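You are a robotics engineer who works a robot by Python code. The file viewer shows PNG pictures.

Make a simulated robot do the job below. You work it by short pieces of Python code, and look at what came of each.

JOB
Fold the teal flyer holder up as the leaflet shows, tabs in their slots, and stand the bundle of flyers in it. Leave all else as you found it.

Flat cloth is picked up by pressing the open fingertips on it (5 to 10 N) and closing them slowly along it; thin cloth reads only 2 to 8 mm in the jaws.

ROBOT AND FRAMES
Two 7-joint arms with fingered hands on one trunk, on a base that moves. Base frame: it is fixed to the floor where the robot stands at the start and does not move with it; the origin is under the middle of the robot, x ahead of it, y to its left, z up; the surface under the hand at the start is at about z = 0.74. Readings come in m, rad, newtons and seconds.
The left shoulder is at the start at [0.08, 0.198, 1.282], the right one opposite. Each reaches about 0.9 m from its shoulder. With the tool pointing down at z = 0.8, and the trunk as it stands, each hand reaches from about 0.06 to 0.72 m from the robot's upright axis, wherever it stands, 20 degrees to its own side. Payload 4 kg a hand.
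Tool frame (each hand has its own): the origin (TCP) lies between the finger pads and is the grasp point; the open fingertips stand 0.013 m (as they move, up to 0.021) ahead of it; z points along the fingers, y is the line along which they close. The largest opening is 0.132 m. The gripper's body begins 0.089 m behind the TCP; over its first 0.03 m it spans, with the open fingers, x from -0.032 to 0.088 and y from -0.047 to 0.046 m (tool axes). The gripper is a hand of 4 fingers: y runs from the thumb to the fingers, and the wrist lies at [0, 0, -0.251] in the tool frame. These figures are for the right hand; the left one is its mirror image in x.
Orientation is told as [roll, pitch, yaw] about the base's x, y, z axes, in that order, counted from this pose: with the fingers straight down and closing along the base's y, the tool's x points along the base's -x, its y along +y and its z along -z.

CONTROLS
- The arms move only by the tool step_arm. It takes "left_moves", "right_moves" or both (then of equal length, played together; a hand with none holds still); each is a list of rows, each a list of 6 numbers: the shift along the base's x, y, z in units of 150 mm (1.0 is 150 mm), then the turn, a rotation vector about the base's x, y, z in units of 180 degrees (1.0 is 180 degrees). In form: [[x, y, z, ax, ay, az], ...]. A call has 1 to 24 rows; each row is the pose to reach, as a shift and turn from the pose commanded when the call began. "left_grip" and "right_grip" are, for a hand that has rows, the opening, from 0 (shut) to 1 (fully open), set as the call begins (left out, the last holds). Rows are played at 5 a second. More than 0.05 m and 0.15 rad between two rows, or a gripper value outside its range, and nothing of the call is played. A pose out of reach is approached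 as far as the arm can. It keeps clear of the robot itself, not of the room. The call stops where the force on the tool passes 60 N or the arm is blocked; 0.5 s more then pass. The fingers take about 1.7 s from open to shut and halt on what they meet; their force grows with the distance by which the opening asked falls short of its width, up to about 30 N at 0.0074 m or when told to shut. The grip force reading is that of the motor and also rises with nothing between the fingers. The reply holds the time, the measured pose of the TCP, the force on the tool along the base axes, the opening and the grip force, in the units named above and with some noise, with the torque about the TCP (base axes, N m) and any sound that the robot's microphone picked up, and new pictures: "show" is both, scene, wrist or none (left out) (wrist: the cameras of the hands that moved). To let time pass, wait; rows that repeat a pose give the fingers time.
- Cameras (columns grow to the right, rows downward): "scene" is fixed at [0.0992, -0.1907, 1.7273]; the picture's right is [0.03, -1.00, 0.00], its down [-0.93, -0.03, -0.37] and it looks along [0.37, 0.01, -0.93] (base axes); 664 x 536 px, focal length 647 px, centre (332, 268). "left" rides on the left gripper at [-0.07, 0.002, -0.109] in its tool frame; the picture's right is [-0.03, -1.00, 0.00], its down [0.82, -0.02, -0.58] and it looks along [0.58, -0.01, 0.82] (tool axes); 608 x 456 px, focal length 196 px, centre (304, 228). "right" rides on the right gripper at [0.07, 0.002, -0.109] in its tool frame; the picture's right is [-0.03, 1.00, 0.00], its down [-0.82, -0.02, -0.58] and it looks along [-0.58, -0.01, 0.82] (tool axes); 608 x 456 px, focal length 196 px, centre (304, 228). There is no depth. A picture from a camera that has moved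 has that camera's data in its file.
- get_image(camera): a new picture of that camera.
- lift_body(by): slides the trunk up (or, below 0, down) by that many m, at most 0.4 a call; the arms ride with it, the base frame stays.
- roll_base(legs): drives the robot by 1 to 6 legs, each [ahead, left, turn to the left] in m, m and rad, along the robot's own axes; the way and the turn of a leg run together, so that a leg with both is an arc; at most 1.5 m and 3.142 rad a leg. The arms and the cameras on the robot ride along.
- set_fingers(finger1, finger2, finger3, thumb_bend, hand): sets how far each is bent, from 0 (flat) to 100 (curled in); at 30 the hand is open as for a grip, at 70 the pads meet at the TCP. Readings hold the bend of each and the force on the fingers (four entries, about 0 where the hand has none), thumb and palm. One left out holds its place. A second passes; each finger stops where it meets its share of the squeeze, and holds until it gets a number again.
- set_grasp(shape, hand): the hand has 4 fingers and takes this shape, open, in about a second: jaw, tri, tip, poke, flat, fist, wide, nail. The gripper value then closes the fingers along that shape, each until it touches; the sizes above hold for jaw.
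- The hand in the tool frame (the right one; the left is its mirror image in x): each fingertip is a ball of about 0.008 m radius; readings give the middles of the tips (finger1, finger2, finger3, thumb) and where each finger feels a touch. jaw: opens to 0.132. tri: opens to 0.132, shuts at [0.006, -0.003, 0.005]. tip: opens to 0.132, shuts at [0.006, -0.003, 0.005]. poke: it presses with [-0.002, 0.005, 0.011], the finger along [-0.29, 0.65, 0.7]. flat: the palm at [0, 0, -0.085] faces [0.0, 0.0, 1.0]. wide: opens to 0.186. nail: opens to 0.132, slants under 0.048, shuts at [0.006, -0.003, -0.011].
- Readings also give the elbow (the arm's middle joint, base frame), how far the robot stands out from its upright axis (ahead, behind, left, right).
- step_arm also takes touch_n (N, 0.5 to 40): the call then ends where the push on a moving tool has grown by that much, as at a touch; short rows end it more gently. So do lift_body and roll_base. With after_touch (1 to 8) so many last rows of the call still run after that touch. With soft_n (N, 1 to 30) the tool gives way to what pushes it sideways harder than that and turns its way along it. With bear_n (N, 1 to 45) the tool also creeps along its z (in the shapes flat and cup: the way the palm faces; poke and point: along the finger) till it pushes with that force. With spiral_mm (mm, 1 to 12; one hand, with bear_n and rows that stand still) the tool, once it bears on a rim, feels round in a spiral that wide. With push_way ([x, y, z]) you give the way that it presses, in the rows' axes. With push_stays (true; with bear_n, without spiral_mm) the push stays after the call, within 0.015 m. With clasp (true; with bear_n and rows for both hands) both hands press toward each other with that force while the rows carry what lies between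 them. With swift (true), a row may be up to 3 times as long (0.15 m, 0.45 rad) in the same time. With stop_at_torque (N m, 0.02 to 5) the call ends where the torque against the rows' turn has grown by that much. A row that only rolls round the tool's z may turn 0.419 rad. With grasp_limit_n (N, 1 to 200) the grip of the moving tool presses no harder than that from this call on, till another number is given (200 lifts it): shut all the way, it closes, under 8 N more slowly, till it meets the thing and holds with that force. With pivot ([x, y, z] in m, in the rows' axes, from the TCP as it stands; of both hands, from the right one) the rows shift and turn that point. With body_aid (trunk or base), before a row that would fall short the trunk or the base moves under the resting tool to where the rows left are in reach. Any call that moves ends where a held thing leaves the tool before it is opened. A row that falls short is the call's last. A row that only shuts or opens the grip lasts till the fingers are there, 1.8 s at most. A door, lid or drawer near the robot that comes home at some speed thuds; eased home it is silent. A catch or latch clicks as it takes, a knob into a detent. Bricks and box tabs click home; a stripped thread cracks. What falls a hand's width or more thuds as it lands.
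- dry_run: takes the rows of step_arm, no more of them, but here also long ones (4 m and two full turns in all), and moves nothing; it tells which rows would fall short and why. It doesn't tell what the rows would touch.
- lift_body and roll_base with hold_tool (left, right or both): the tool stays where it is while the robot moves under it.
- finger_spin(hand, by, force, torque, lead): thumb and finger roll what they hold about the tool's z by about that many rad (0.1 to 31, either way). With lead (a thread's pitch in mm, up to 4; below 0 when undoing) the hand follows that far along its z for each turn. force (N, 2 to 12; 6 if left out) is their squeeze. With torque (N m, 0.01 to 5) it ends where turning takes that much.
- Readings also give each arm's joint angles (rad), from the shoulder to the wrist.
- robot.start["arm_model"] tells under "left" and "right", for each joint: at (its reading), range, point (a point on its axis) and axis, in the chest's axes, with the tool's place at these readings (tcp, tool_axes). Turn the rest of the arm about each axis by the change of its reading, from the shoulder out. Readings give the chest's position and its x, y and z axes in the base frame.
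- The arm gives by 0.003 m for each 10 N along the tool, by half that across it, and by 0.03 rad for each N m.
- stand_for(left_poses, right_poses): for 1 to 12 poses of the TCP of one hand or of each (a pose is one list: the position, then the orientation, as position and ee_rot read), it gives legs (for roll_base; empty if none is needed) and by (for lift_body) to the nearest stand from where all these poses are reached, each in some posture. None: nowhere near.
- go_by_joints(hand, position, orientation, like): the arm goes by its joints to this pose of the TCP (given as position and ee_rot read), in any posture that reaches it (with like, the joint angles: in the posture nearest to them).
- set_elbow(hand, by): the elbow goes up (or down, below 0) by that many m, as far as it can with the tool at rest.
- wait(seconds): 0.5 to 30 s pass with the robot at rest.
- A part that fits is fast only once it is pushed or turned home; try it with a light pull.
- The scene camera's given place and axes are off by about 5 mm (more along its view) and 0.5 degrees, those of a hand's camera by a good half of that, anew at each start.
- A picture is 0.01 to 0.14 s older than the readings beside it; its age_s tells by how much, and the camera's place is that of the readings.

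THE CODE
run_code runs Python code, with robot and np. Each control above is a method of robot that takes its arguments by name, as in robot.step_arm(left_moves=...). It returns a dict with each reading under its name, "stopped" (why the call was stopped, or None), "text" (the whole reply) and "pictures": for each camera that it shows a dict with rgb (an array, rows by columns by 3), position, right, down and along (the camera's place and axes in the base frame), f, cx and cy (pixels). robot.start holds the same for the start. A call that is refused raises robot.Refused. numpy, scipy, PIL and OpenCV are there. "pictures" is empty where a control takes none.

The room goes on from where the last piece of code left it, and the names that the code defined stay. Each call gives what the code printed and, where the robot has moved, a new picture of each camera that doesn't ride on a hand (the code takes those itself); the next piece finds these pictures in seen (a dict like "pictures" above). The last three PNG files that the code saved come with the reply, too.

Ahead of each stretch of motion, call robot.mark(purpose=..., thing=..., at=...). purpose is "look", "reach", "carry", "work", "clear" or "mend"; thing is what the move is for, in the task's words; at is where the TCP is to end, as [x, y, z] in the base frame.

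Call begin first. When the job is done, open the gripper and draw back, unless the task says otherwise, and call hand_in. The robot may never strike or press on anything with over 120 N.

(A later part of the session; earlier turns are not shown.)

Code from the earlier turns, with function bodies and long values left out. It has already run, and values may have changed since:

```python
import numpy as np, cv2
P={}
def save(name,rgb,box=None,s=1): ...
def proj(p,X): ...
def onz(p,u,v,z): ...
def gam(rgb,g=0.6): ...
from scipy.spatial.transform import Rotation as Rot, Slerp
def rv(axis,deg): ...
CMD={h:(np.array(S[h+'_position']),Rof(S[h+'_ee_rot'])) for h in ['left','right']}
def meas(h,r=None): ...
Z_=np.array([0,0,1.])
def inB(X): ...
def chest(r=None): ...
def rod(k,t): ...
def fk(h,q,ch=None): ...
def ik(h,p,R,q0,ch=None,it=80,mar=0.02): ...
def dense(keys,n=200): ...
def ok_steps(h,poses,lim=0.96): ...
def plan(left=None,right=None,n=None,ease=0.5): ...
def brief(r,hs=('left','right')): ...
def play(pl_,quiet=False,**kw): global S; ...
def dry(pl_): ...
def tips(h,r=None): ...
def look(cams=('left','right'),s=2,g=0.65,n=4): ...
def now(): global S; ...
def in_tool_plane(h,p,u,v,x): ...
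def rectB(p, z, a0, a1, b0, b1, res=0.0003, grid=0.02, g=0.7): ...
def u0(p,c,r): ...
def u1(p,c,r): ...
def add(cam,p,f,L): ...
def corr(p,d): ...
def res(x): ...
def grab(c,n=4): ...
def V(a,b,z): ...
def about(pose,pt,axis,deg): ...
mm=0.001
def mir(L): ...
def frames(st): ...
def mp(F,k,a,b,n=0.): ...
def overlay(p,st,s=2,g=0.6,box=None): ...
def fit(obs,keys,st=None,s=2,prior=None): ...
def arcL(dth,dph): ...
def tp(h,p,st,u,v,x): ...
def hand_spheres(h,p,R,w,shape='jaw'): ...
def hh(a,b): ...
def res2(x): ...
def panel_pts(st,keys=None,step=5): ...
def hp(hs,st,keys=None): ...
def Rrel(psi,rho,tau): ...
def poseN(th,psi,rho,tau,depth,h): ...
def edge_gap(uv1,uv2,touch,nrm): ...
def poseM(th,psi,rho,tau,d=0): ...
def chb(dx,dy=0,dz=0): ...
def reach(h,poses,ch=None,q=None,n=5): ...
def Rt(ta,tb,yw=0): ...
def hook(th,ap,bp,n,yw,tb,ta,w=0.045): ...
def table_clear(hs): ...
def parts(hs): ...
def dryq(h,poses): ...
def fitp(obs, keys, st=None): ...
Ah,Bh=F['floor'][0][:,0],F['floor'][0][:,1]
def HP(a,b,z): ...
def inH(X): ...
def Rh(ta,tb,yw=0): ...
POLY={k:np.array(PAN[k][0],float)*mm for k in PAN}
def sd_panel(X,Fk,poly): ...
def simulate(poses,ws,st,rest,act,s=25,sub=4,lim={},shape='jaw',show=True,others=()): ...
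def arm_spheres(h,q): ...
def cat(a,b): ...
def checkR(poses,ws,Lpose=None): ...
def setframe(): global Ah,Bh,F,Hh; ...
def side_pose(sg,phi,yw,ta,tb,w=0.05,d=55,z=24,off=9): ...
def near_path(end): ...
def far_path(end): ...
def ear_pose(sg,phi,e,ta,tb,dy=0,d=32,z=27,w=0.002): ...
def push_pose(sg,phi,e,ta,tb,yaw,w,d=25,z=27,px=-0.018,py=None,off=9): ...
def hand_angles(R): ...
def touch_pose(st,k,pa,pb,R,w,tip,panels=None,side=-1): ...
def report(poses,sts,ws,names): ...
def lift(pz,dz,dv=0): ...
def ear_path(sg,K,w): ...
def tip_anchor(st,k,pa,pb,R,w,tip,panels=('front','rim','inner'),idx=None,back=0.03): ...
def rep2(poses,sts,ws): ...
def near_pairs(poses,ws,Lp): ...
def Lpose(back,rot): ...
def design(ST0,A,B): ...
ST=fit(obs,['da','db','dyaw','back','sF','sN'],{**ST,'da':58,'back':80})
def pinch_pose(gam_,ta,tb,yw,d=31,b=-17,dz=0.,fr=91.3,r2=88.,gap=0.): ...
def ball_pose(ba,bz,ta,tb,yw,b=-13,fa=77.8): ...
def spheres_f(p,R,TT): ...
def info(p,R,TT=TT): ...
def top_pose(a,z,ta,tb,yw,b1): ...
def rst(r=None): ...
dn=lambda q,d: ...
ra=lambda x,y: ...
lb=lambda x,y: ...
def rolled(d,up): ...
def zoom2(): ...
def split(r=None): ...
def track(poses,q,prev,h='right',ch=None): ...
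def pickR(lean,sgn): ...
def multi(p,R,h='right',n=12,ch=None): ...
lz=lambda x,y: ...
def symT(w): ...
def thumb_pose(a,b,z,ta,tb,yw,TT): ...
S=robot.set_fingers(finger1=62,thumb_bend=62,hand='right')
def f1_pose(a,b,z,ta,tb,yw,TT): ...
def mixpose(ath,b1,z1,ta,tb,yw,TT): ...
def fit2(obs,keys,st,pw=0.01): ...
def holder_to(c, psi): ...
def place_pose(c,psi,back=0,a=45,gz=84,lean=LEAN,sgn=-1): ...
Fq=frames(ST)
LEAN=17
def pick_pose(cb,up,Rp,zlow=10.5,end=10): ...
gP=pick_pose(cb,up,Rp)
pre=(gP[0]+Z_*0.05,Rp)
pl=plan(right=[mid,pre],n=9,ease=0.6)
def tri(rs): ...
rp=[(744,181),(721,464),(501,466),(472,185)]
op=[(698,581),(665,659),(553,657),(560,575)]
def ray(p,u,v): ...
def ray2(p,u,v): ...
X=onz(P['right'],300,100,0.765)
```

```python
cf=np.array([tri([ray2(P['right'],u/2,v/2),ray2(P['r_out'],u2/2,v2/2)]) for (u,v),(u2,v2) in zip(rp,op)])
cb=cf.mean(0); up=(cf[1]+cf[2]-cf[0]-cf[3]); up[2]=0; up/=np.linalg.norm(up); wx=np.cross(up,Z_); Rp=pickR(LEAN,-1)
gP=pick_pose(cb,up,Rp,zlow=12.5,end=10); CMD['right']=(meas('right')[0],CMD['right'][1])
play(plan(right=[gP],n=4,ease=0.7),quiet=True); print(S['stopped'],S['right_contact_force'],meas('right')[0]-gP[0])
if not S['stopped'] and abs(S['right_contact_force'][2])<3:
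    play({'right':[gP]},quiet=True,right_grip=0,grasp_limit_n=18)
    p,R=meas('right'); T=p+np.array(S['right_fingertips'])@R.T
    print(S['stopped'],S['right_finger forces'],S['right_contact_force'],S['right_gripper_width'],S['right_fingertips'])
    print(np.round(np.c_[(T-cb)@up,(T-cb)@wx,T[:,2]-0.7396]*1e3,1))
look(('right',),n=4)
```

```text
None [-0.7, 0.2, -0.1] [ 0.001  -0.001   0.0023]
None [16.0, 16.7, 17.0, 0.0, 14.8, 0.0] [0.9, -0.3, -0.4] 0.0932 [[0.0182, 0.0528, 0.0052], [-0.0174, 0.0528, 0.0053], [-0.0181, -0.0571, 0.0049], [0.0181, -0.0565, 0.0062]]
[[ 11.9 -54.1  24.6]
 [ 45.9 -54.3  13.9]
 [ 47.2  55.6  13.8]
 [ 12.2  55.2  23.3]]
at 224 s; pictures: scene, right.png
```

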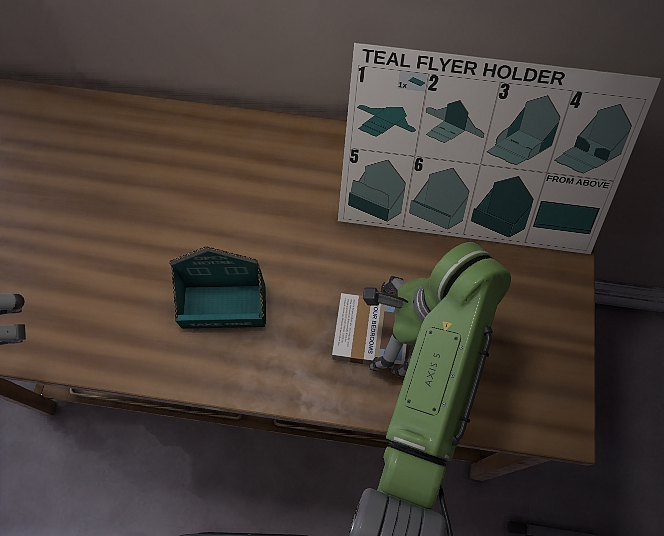

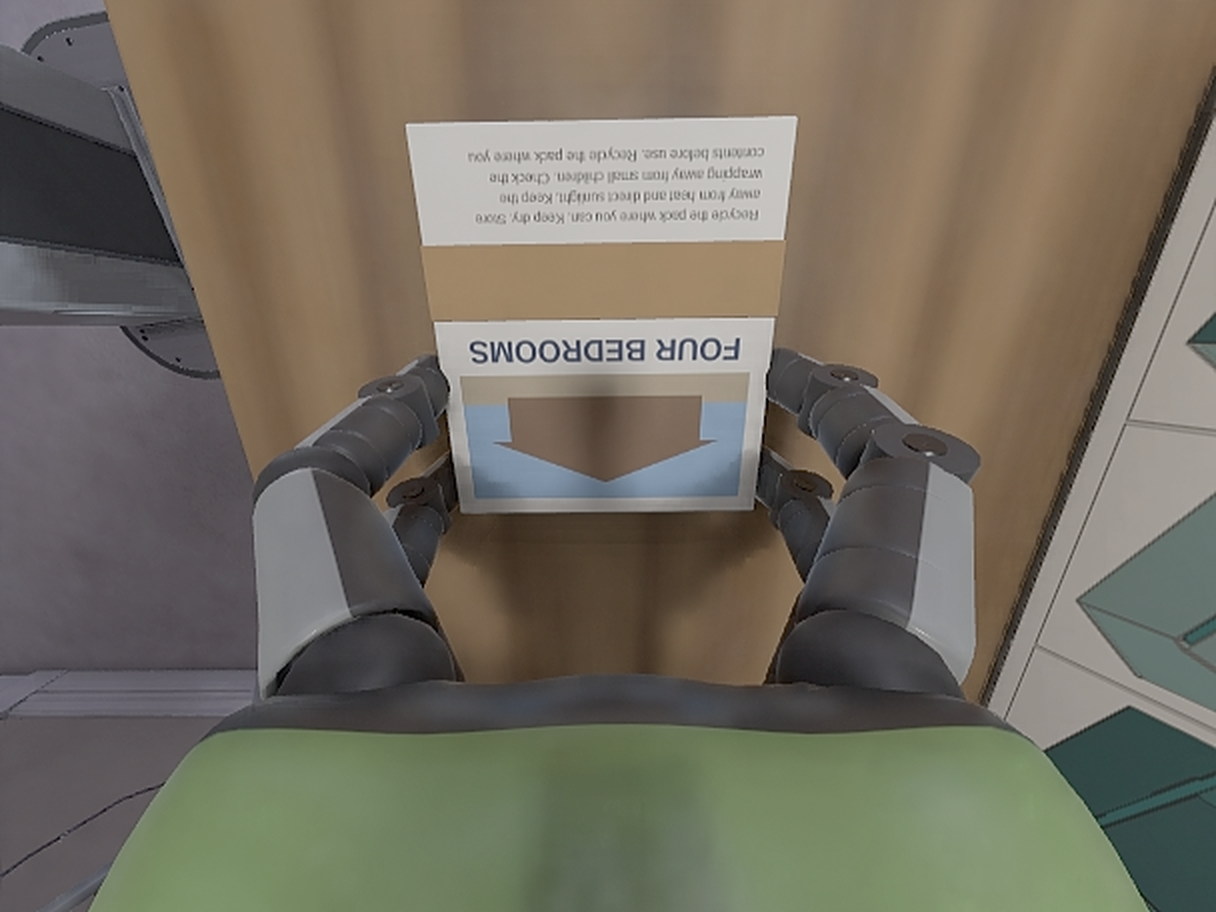

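```python
c4=np.array([onz(P['right'],u/2,v/2,0.769) for u,v in [(797,116),(755,511),(459,513),(406,124)]]); print(np.round(c4,4),np.round([np.linalg.norm(c4[i]-c4[(i+1)%4]) for i in range(4)],4))
TH=0.028; cB=c4.mean(0)-Z_*TH/2; uB=c4[1]+c4[2]-c4[0]-c4[3]; uB/=np.linalg.norm(uB)
RB=np.array([uB,Z_,np.cross(uB,Z_)]).T   # heading, face, side
pg,Rg=meas('right'); CMD['right']=(pg,Rg); TTg=np.array(S['right_fingertips'])
relR=Rg.T@RB; relp=Rg.T@(cB-pg); print(relp)
# holder again, from the picture on the way out and the scene
obs=[('r_out','front',117.3,-65.7,0,326.5,61),('r_out','front',117.3,65.7,0,322.5,233),('r_out','floor',0.9,-63.3,0.9,404,69.5),('r_out','back',-170.3,0,0,592.5,296),('r_out','back',-114.4,-64.2,0,554,40),('r_out','sN',-95,-64.2,0,501,48.5),('r_out','back',-62,-43,0.9,437.5,101),('r_out','back',-92,-13,0.9,448,168),('r_out','back',-62,-13,0.9,421,155)]
st=fit2(obs,['da','db','dz','dyaw','back','front'],ST)
save('a.png',overlay(P['scene'],ST,8,0.55,(155,235,280,340)))
def bundle_pose(a,zb,b=0,back=0):
    Q=rv(Bh,-back); u2=Q@Z_; f2=Q@Ah; Rn=np.array([u2,f2,np.cross(u2,f2)]).T
    c=HP(a,b,zb)+u2*0.055; R=Rn@relR.T; return (c-R@relp,R)
def bcorn(g):
    c=g[0]+g[1]@relp; Rn=g[1]@relR
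    return np.array([c+Rn@np.array([i*0.055,j*TH/2,k*0.05]) for i in (-1,1) for j in (-1,1) for k in (-1,1)])
for a in (40,43,46):
    g=bundle_pose(a,2.5)
    for w in (0.094,0.112):
        X,rad=hand_spheres('right',*g,w); print(a,w,{n:round((sd_panel(X,Fq[n],POLY[n])-rad).min()*1e3,1) for n in ('back','sN','sF','rim','front')},'table',round(((X[:,2]-rad).min()-0.74)*1e3))
    print(inH(g[0]+TTg@g[1].T).tolist())
```

```text
[[ 0.4434 -0.1859  0.769 ]
 [ 0.4308 -0.297   0.769 ]
 [ 0.3291 -0.2845  0.769 ]
 [ 0.3432 -0.174   0.769 ]] [0.1118 0.1024 0.1113 0.1009]
[ 0.0278 -0.0018  0.0176]
{'da': 146.7, 'db': -30.2, 'dz': 1.1, 'dyaw': -81.8, 'back': 91.5, 'front': 88.5} res [ 0.6  0.1 -1.3  1.  -0.  -0.4  0.3  0.1 -3.7 -0.3  1.6  0.4 -0.1  2.4 -0.5 -0.8  0.7 -1.7]
40 0.094 {'back': np.float64(25.8), 'sN': np.float64(5.3), 'sF': np.float64(8.2), 'rim': np.float64(13.6), 'front': np.float64(15.6)} table 34
40 0.112 {'back': np.float64(25.8), 'sN': np.float64(2.5), 'sF': np.float64(3.7), 'rim': np.float64(14.3), 'front': np.float64(15.7)} table 34
[[49.2, -54.7, 69.8], [38.5, -55.1, 103.7], [38.4, 54.8, 105.7], [47.9, 54.6, 70.7]]
43 0.094 {'back': np.float64(28.8), 'sN': np.float64(7.0), 'sF': np.float64(9.7), 'rim': np.float64(13.1), 'front': np.float64(15.0)} table 34
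43 0.112 {'back': np.float64(28.8), 'sN': np.float64(4.5), 'sF': np.float64(5.6), 'rim': np.float64(13.7), 'front': np.float64(15.2)} table 34
[[52.2, -54.7, 69.8], [41.5, -55.1, 103.7], [41.4, 54.8, 105.7], [50.9, 54.6, 70.7]]
46 0.094 {'back': np.float64(31.8), 'sN': np.float64(8.8), 'sF': np.float64(11.3), 'rim': np.float64(12.5), 'front': np.float64(14.5)} table 34
46 0.112 {'back': np.float64(31.8), 'sN': np.float64(6.5), 'sF': np.float64(7.6), 'rim': np.float64(13.0), 'front': np.float64(14.5)} table 34
[[55.2, -54.7, 69.8], [44.5, -55.1, 103.7], [44.4, 54.8, 105.7], [53.9, 54.6, 70.7]]
at 224 s; pictures: a.png
```

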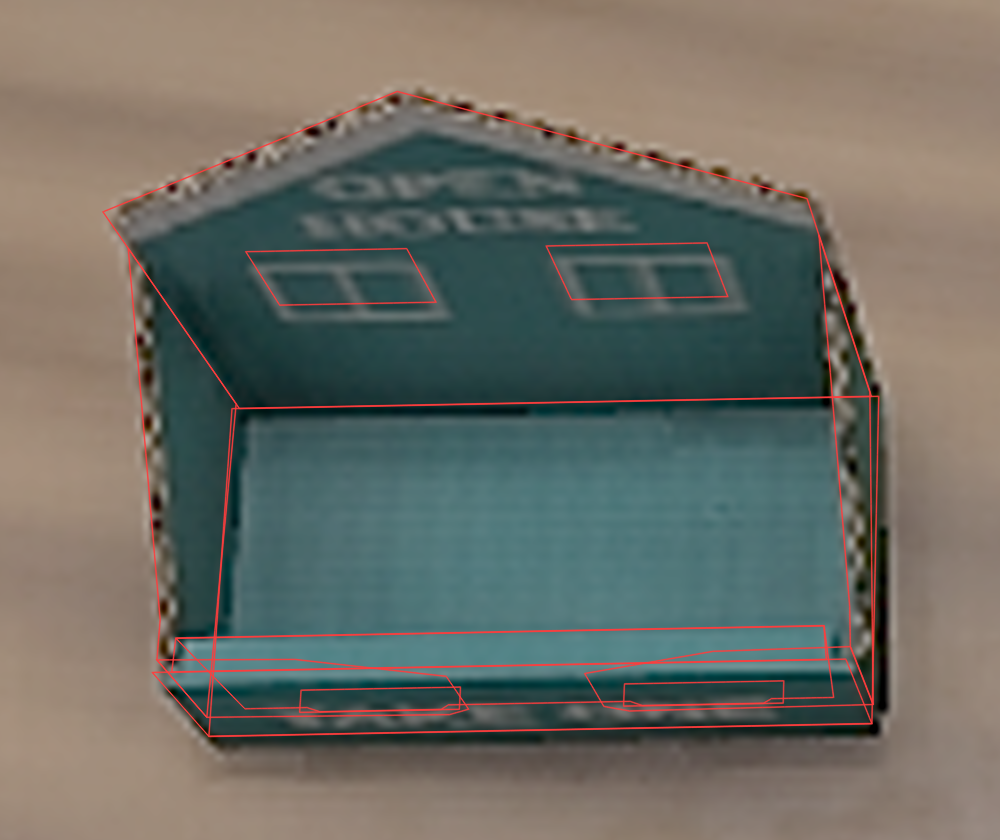

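```python
gPre=bundle_pose(43,66,b=1); gEnd=bundle_pose(43,2.5,b=1)
sl=Slerp([0,1],Rot.from_matrix([Rg,gPre[1]])); print(np.degrees(Rot.from_matrix(gPre[1]@Rg.T).magnitude()))
k1=(pg+np.array([-0.002,0.004,0.035]),sl(0.05).as_matrix())
k2=(np.array([0.375,-0.195,0.875]),sl(0.5).as_matrix())
k3=(bundle_pose(57,80,b=70)[0],sl(0.92).as_matrix())
k4=(bundle_pose(48,76,b=14)[0],gPre[1])
pl=plan(right=[k1,k2,k3,k4,gPre],ease=0.5); print(len(pl['right']),dryq('right',pl['right']))
G=np.array([[i,j,k] for i in np.linspace(-1,1,9) for j in (-1,0,1) for k in np.linspace(-1,1,9)])*np.array([0.055,TH/2,0.05])
q=np.array(S['right_joint angles'])
for g in pl['right']:
    X=g[0]+g[1]@relp+G@(g[1]@relR).T; Xh,rad=hand_spheres('right',*g,0.094); q,e=ik('right',*g,q)
    print(np.round(g[0],3),'low',round((X[:,2].min()-0.74)*1e3),'bundle',min(round(sd_panel(X,Fq[n],POLY[n]).min()*1e3) for n in ('back','sN','sF','rim','front')),'hand',min(round((sd_panel(Xh,Fq[n],POLY[n])-rad).min()*1e3) for n in ('back','sN','sF','rim','front')),'maxx',round(max(X[:,0].max(),(Xh[:,0]+rad).max()),3),np.round(q,2),round(e*1e3))
```

```text
125.68740258298445
20 every row is in reach
[ 0.384 -0.265  0.787] low 20 bundle 110 hand 168 maxx 0.455 [0.3  0.19 0.37 1.26 2.57 2.31 2.13] 0
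[ 0.382 -0.262  0.804] low 30 bundle 107 hand 170 maxx 0.452 [0.27 0.14 0.42 1.32 2.52 2.34 2.08] 0
[ 0.381 -0.257  0.816] low 35 bundle 103 hand 163 maxx 0.451 [0.24 0.08 0.46 1.39 2.48 2.34 2.04] 0
[ 0.38  -0.251  0.827] low 39 bundle 96 hand 154 maxx 0.449 [0.21 0.03 0.49 1.47 2.44 2.33 2.  ] 0
[ 0.379 -0.245  0.838] low 42 bundle 90 hand 145 maxx 0.447 [ 0.17 -0.03  0.52  1.54  2.42  2.29  1.97] 0
[ 0.378 -0.237  0.848] low 43 bundle 83 hand 134 maxx 0.444 [ 0.12 -0.09  0.53  1.62  2.4   2.23  1.96] 0
[ 0.377 -0.227  0.856] low 43 bundle 76 hand 123 maxx 0.44 [ 0.07 -0.14  0.53  1.7   2.4   2.14  1.95] 0
[ 0.376 -0.217  0.863] low 43 bundle 68 hand 113 maxx 0.438 [ 0.01 -0.2   0.52  1.78  2.39  2.04  1.95] 0
[ 0.375 -0.205  0.87 ] low 43 bundle 60 hand 102 maxx 0.434 [-0.05 -0.25  0.5   1.85  2.39  1.93  1.95] 0
[ 0.375 -0.193  0.876] low 44 bundle 53 hand 92 maxx 0.431 [-0.12 -0.29  0.48  1.91  2.39  1.81  1.96] 0
[ 0.376 -0.179  0.883] low 47 bundle 46 hand 83 maxx 0.428 [-0.18 -0.33  0.45  1.95  2.38  1.68  1.98] 0
[ 0.379 -0.165  0.89 ] low 51 bundle 40 hand 76 maxx 0.427 [-0.24 -0.36  0.42  1.98  2.37  1.55  1.99] 0
[ 0.382 -0.149  0.895] low 55 bundle 34 hand 69 maxx 0.427 [-0.3  -0.37  0.39  2.    2.35  1.43  2.01] 0
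[ 0.386 -0.131  0.9  ] low 60 bundle 31 hand 63 maxx 0.426 [-0.36 -0.38  0.36  2.    2.32  1.31  2.02] 0
[ 0.39  -0.112  0.904] low 65 bundle 28 hand 56 maxx 0.426 [-0.42 -0.38  0.33  1.99  2.29  1.2   2.05] 0
[ 0.393 -0.092  0.906] low 70 bundle 23 hand 50 maxx 0.425 [-0.47 -0.37  0.31  1.97  2.25  1.1   2.07] 0
[ 0.397 -0.071  0.907] low 73 bundle 18 hand 40 maxx 0.425 [-0.51 -0.36  0.28  1.94  2.2   1.02  2.1 ] 0
[ 0.399 -0.044  0.906] low 75 bundle 13 hand 36 maxx 0.424 [-0.58 -0.32  0.25  1.9   2.13  0.96  2.15] 0
[ 0.403 -0.017  0.903] low 76 bundle 6 hand 43 maxx 0.427 [-0.64 -0.28  0.23  1.84  2.05  0.92  2.2 ] 0
[0.408 0.    0.893] low 66 bundle 13 hand 39 maxx 0.433 [-0.67 -0.23  0.2   1.78  1.99  0.91  2.27] 0
at 224 s; pictures: scene
```

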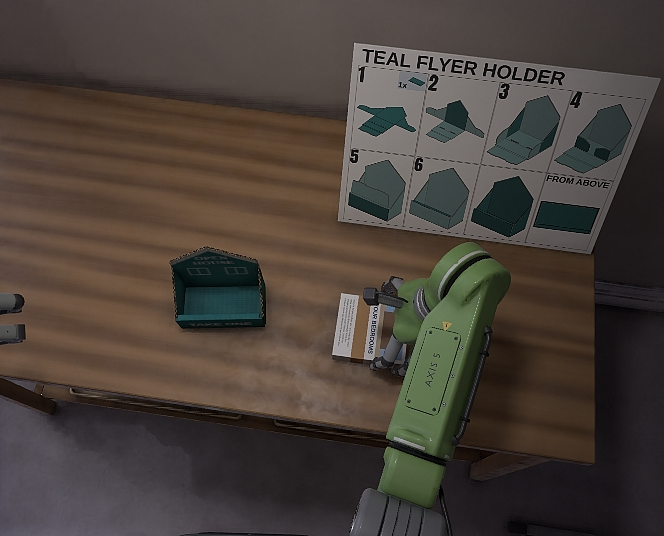

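```python
k3=(bundle_pose(60,90,b=70)[0],sl(0.92).as_matrix()); k4=(bundle_pose(50,87,b=10)[0],gPre[1])
pl=plan(right=[k1,k2,k3,k4,gPre],n=22,ease=0.55); t=dryq('right',pl['right'])
cl=[min(round(sd_panel(g[0]+g[1]@relp+G@(g[1]@relR).T,Fq[n],POLY[n]).min()*1e3) for n in ('back','sN','sF','rim','front')) for g in pl['right']]; print(len(pl['right']),t,cl)
if 'every row' in t and min(cl)>=10:
    robot.mark(purpose='carry',thing='bundle of flyers',at=list(map(float,gEnd[0])))
    play(pl,quiet=True); p,R=meas('right')
    print(S['stopped'],S['right_finger forces'],S['right_contact_force'],S['right_gripper_width'],np.round(p-gPre[0],4),np.degrees(Rot.from_matrix(R@gPre[1].T).as_rotvec()),[l for l in S['text'].splitlines() if 'heard' in l])
    look(('right','scene'),n=4); print(inH(bcorn((p,R))))
```

```text
22 every row is in reach [110, 108, 105, 99, 93, 87, 80, 73, 66, 58, 52, 47, 43, 39, 37, 36, 34, 30, 25, 19, 14, 13]
None [15.9, 16.4, 17.0, 0.1, 15.1, 0.0] [-0.2, -0.1, -2.9] 0.0929 [-0.0019  0.003  -0.0001] [0.2262 0.0515 0.0117] []
[[ 30.8 -52.5  66. ]
 [ 30.8  47.5  65.6]
 [ 58.8 -52.4  66.1]
 [ 58.8  47.6  65.7]
 [ 30.7 -52.  176. ]
 [ 30.7  48.  175.6]
 [ 58.7 -52.  176.1]
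 [ 58.7  48.  175.7]]
at 229 s; pictures: scene, right.png, scene.png
```

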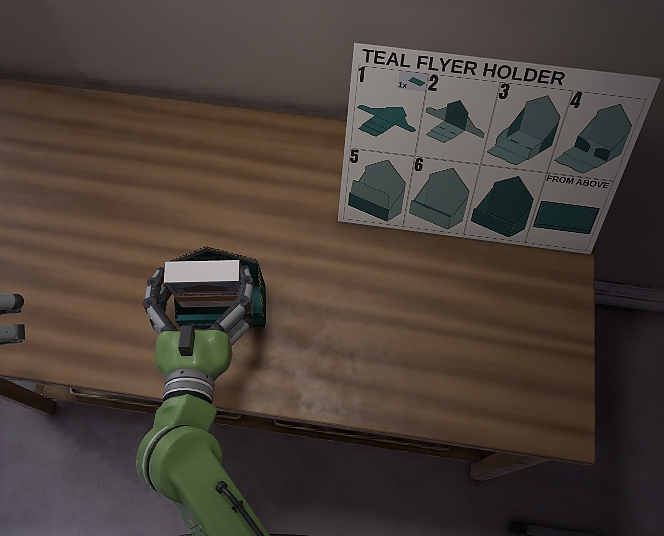

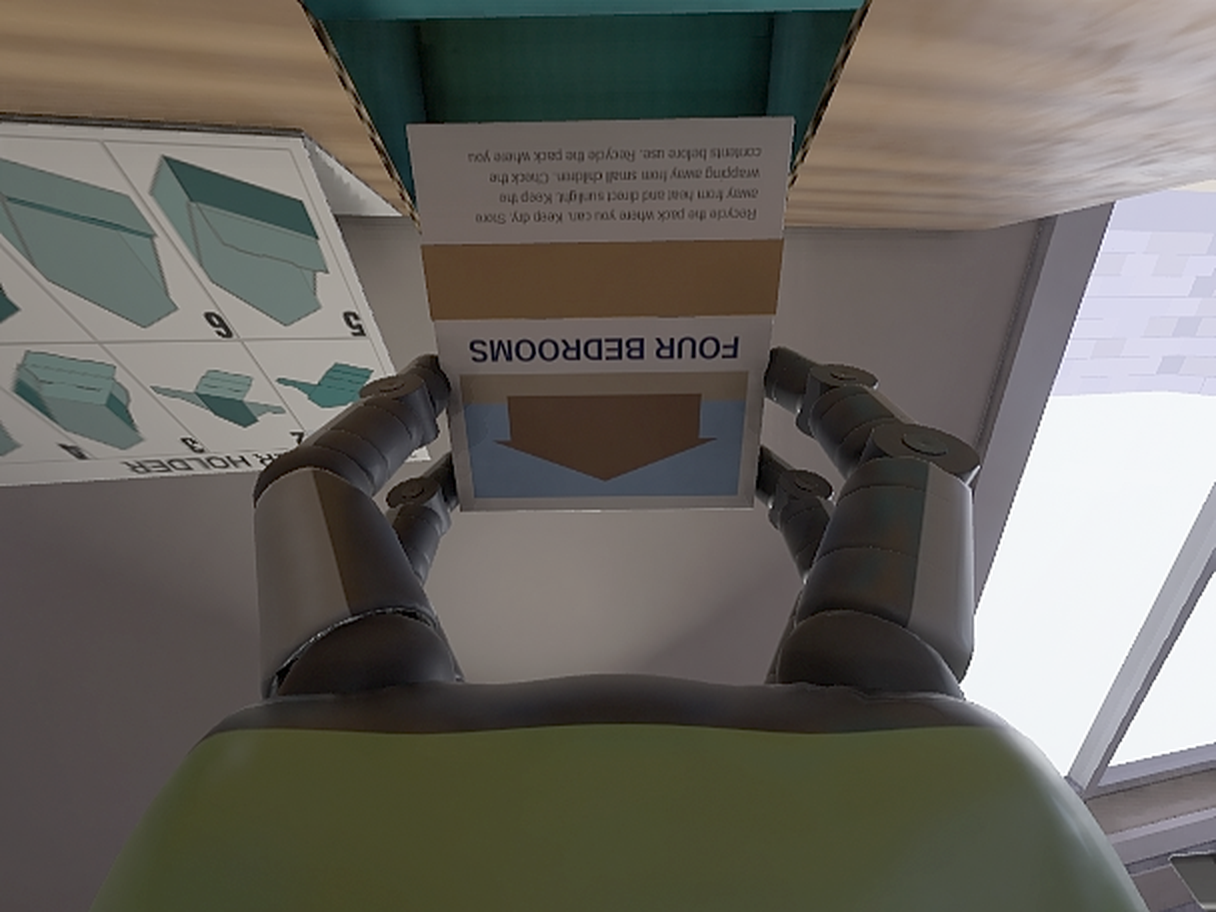

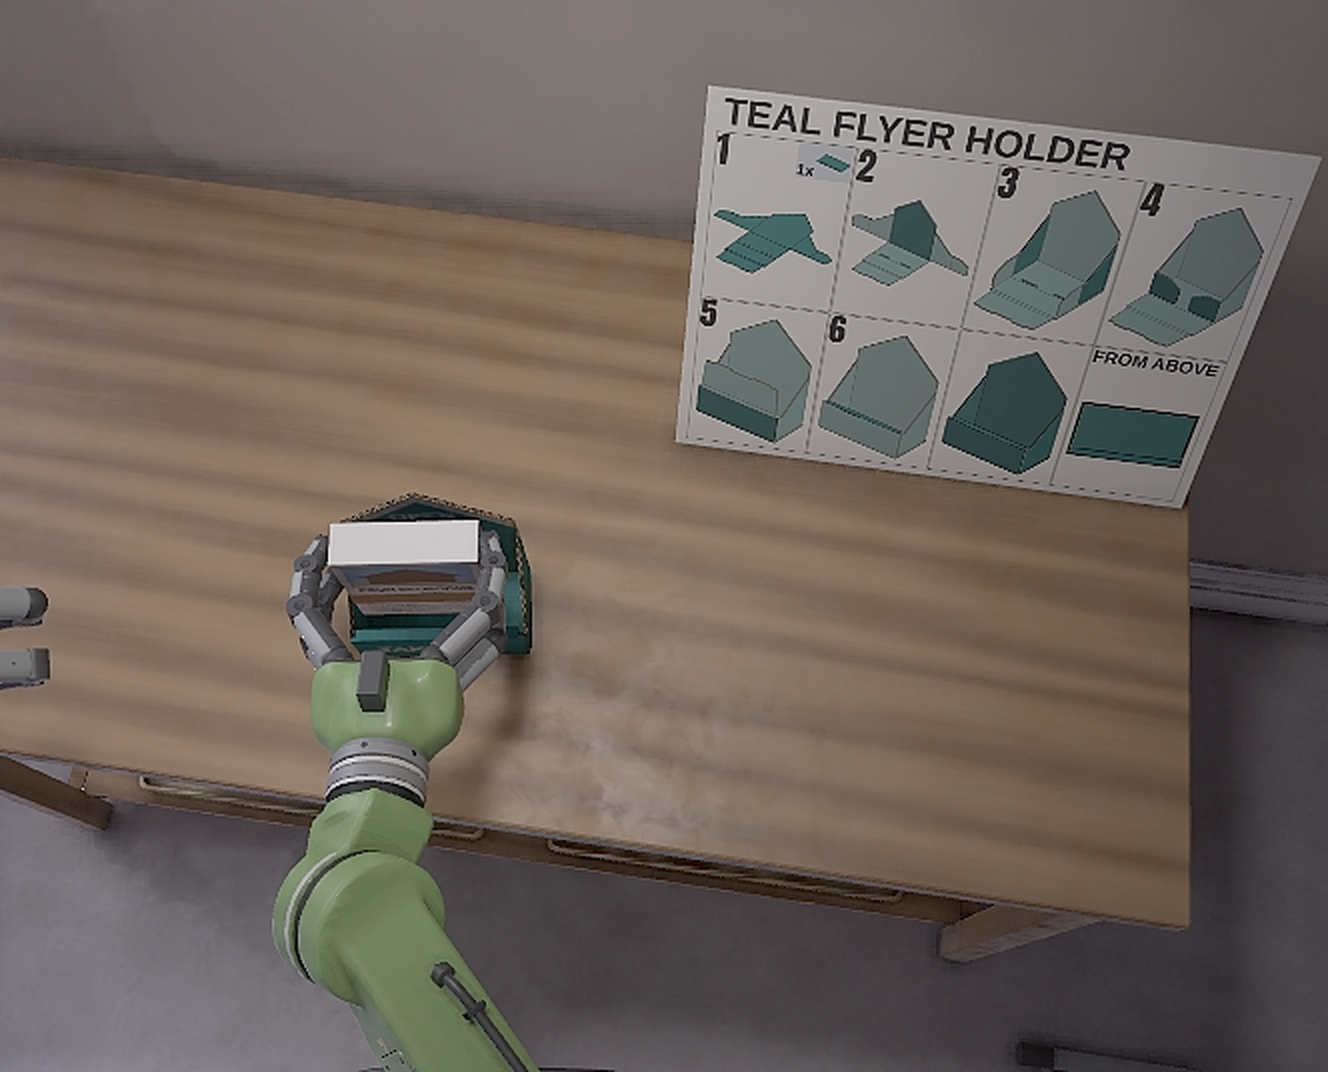

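```python
p,R=meas('right'); C=bcorn((p,R))
im=overlay(P['right'],ST,3,0.5)
for x in proj(P['right'],C): cv2.circle(im,(int(x[0]*3),int(x[1]*3)),4,(255,255,0),1)
save('a.png',im[0:450,380:1400])
im=overlay(P['scene'],ST,8,0.55)
for x in proj(P['scene'],C): cv2.circle(im,(int(x[0]*8),int(x[1]*8)),5,(255,255,0),1)
save('b.png',im[235*8:340*8,145*8:280*8])
```

```text
at 229 s; pictures: a.png, b.png
```

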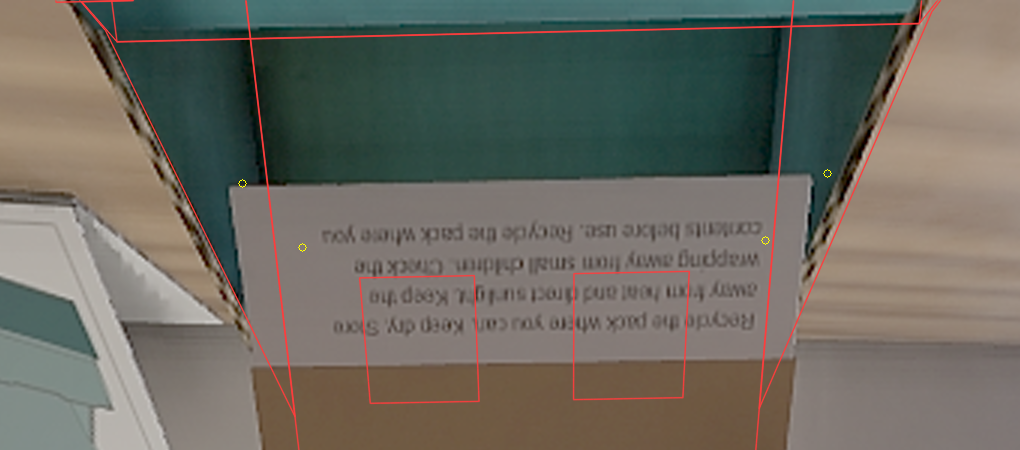

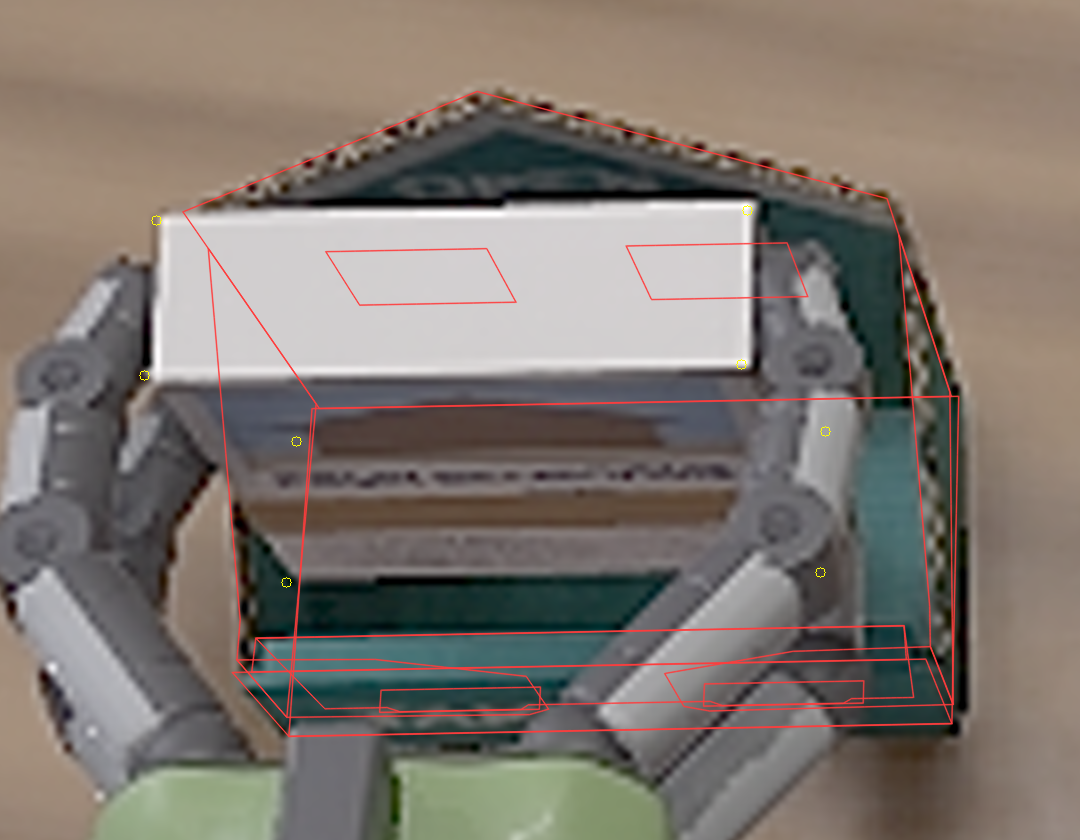

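```python
play(plan(right=[bundle_pose(42,45,b=2.8),bundle_pose(42.5,10,b=2.8)],n=5,ease=0.6),quiet=True)
p,R=meas('right'); print(S['stopped'],S['right_contact_force'],inH(bcorn((p,R)))[:4].tolist())
if not S['stopped'] and S['right_contact_force'][2]<-1.5:
    play({'right':[bundle_pose(42.5,z,b=2.8) for z in (7,5,3.5,2,0.5,-1,-2.5)]},quiet=True,touch_n=2.5)
    p,R=meas('right'); print(S['stopped'],S['right_contact_force'],S['right_finger forces'],inH(bcorn((p,R)))[:4].tolist(),[l for l in S['text'].splitlines() if 'heard' in l])
look(('right','scene'),n=4)
```

```text
None [-1.1, 0.6, -1.9] [[29.3, -49.6, 10.1], [29.3, 50.4, 9.6], [57.3, -49.6, 10.1], [57.3, 50.4, 9.6]]
stopped in row 7 (right hand): the force on the tool changed by as much as was asked; the commanded pose now lies on the row's line, as far along as the tool got [-0.5, -0.5, -0.2] [15.7, 16.4, 17.2, 0.0, 15.2, 0.0] [[29.1, -50.0, 1.7], [29.0, 50.0, 1.2], [57.1, -49.9, 1.7], [57.0, 50.1, 1.2]] []
at 232 s; pictures: scene, right.png, scene.png
```

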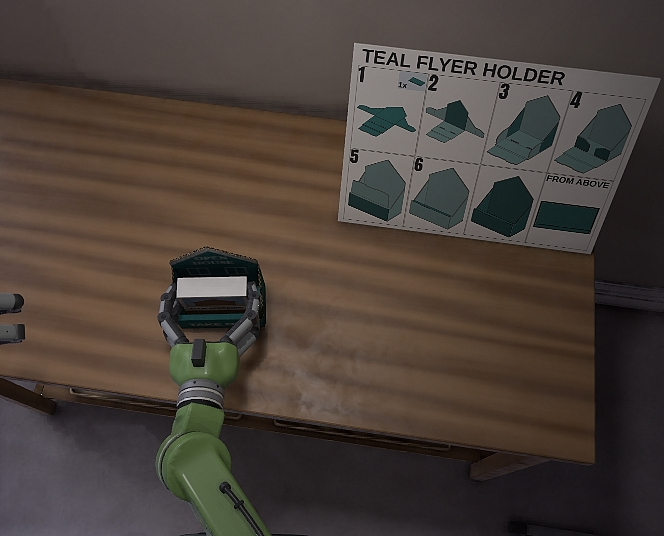

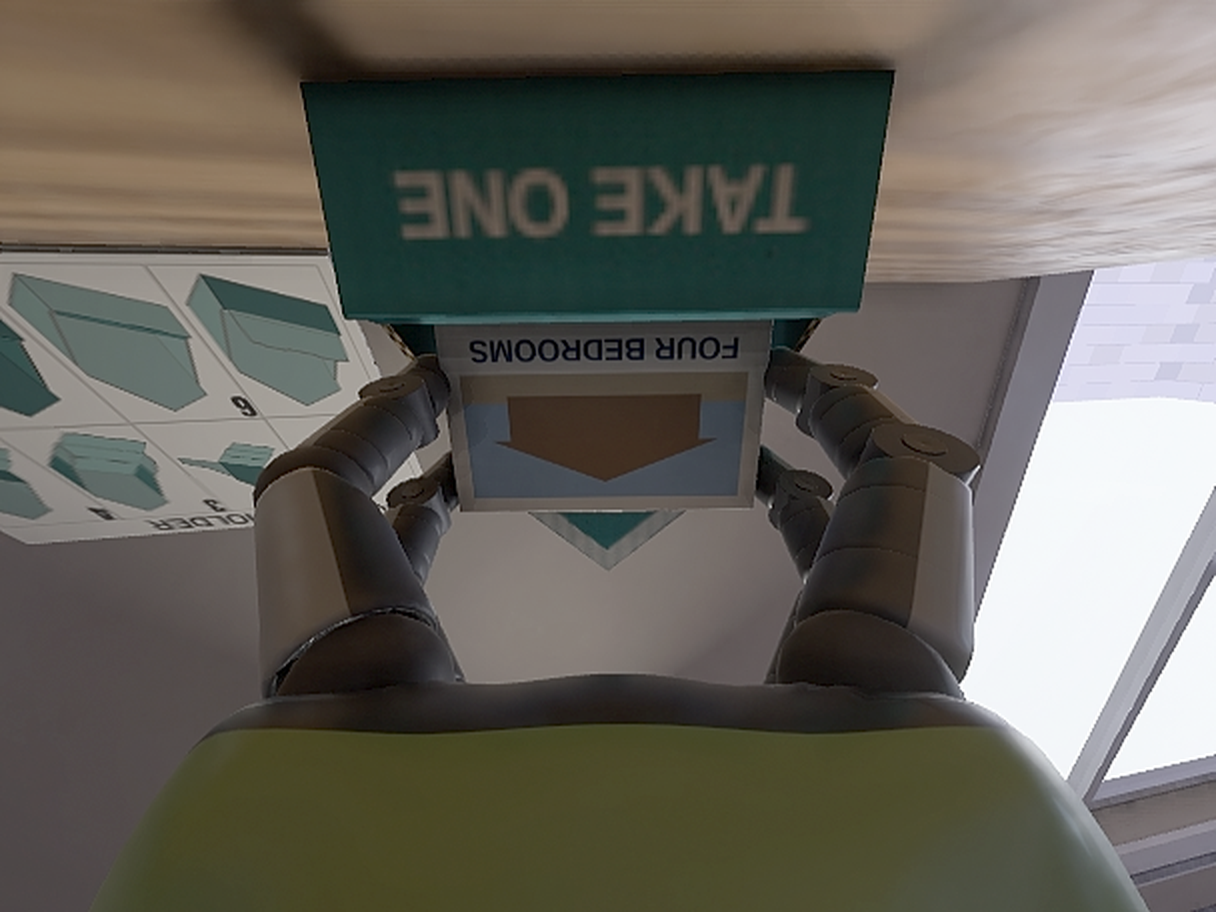

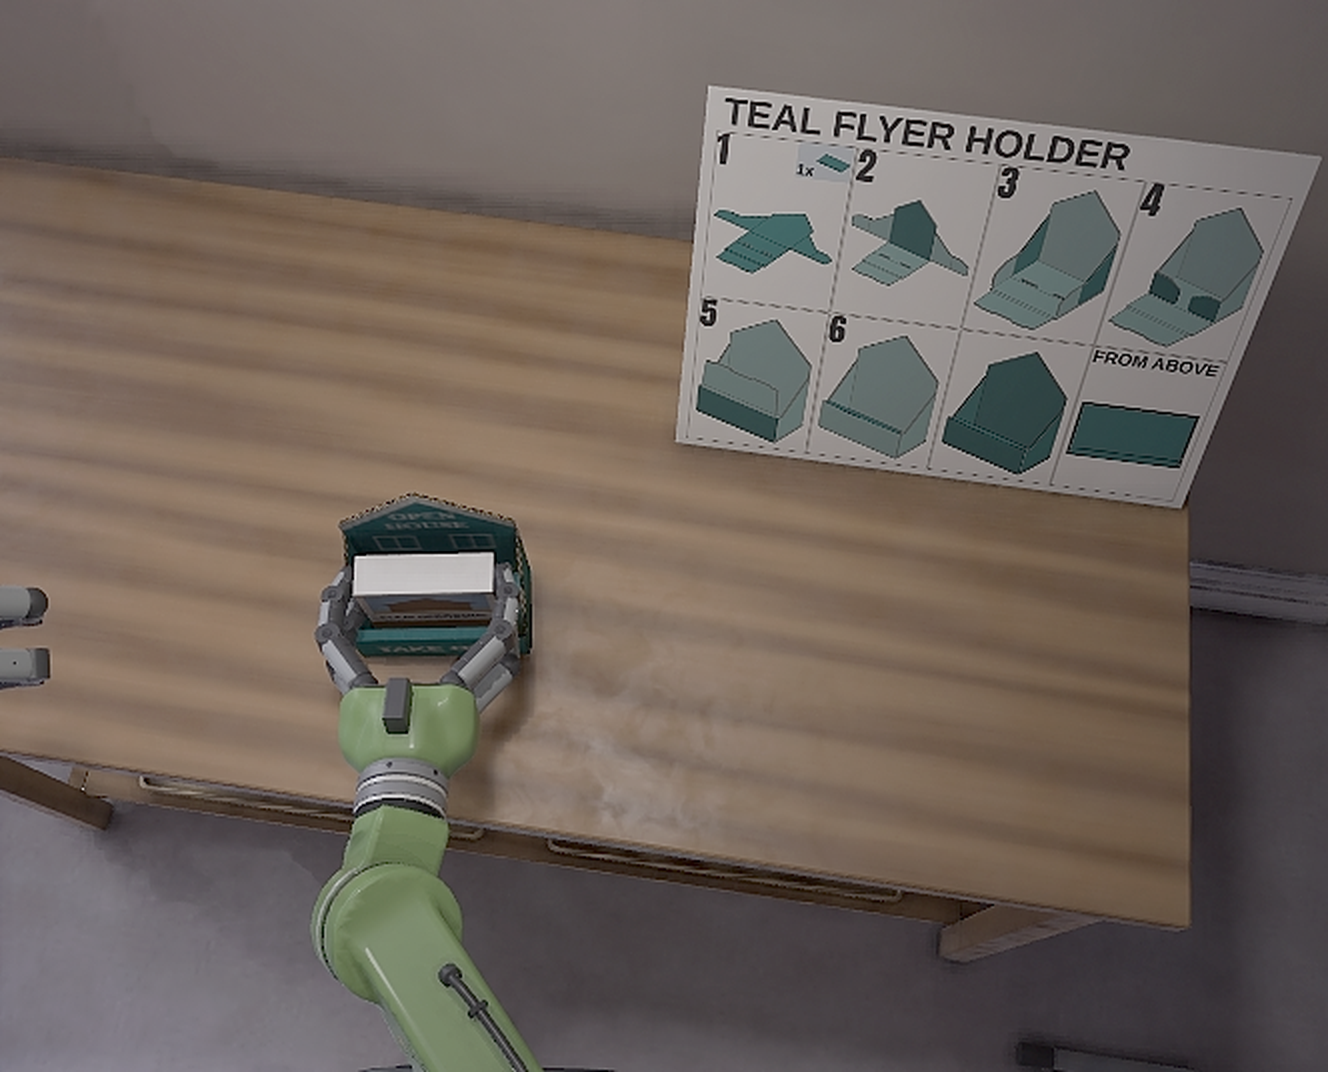

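```python
pc,Rc=meas('right'); CMD['right']=(pc,Rc)
keys=[(pc+(Ah*35+Z_*13)*mm,Rc),(pc+(Ah*80+Z_*45+Bh*8)*mm,Rc),(pc+(Ah*110+Z_*110+Bh*70)*mm,rv([0,1,0],12)@Rc)]
pl=plan(right=keys,n=9,ease=0.7); pl['right']=[(pc,Rc)]*3+pl['right']; t=dryq('right',pl['right']); print(t)
if 'every row' in t:
    robot.mark(purpose='clear',thing='bundle of flyers',at=list(map(float,keys[-1][0])))
    play(pl,quiet=True,right_grip=0.93); print(S['stopped'],S['right_finger forces'],S['right_contact_force'],S['right_gripper_width'],S['right_position'],[l for l in S['text'].splitlines() if 'heard' in l])
look(('left','right','scene'),n=5)
```

```text
every row is in reach
None [0.0, 0.0, 0.0, 0.0, 0.0, 0.0] [-0.9, -0.5, 0.3] 0.1221 [0.3014, -0.0761, 0.9364] []
at 237 s; pictures: scene, left.png, right.png, scene.png
```

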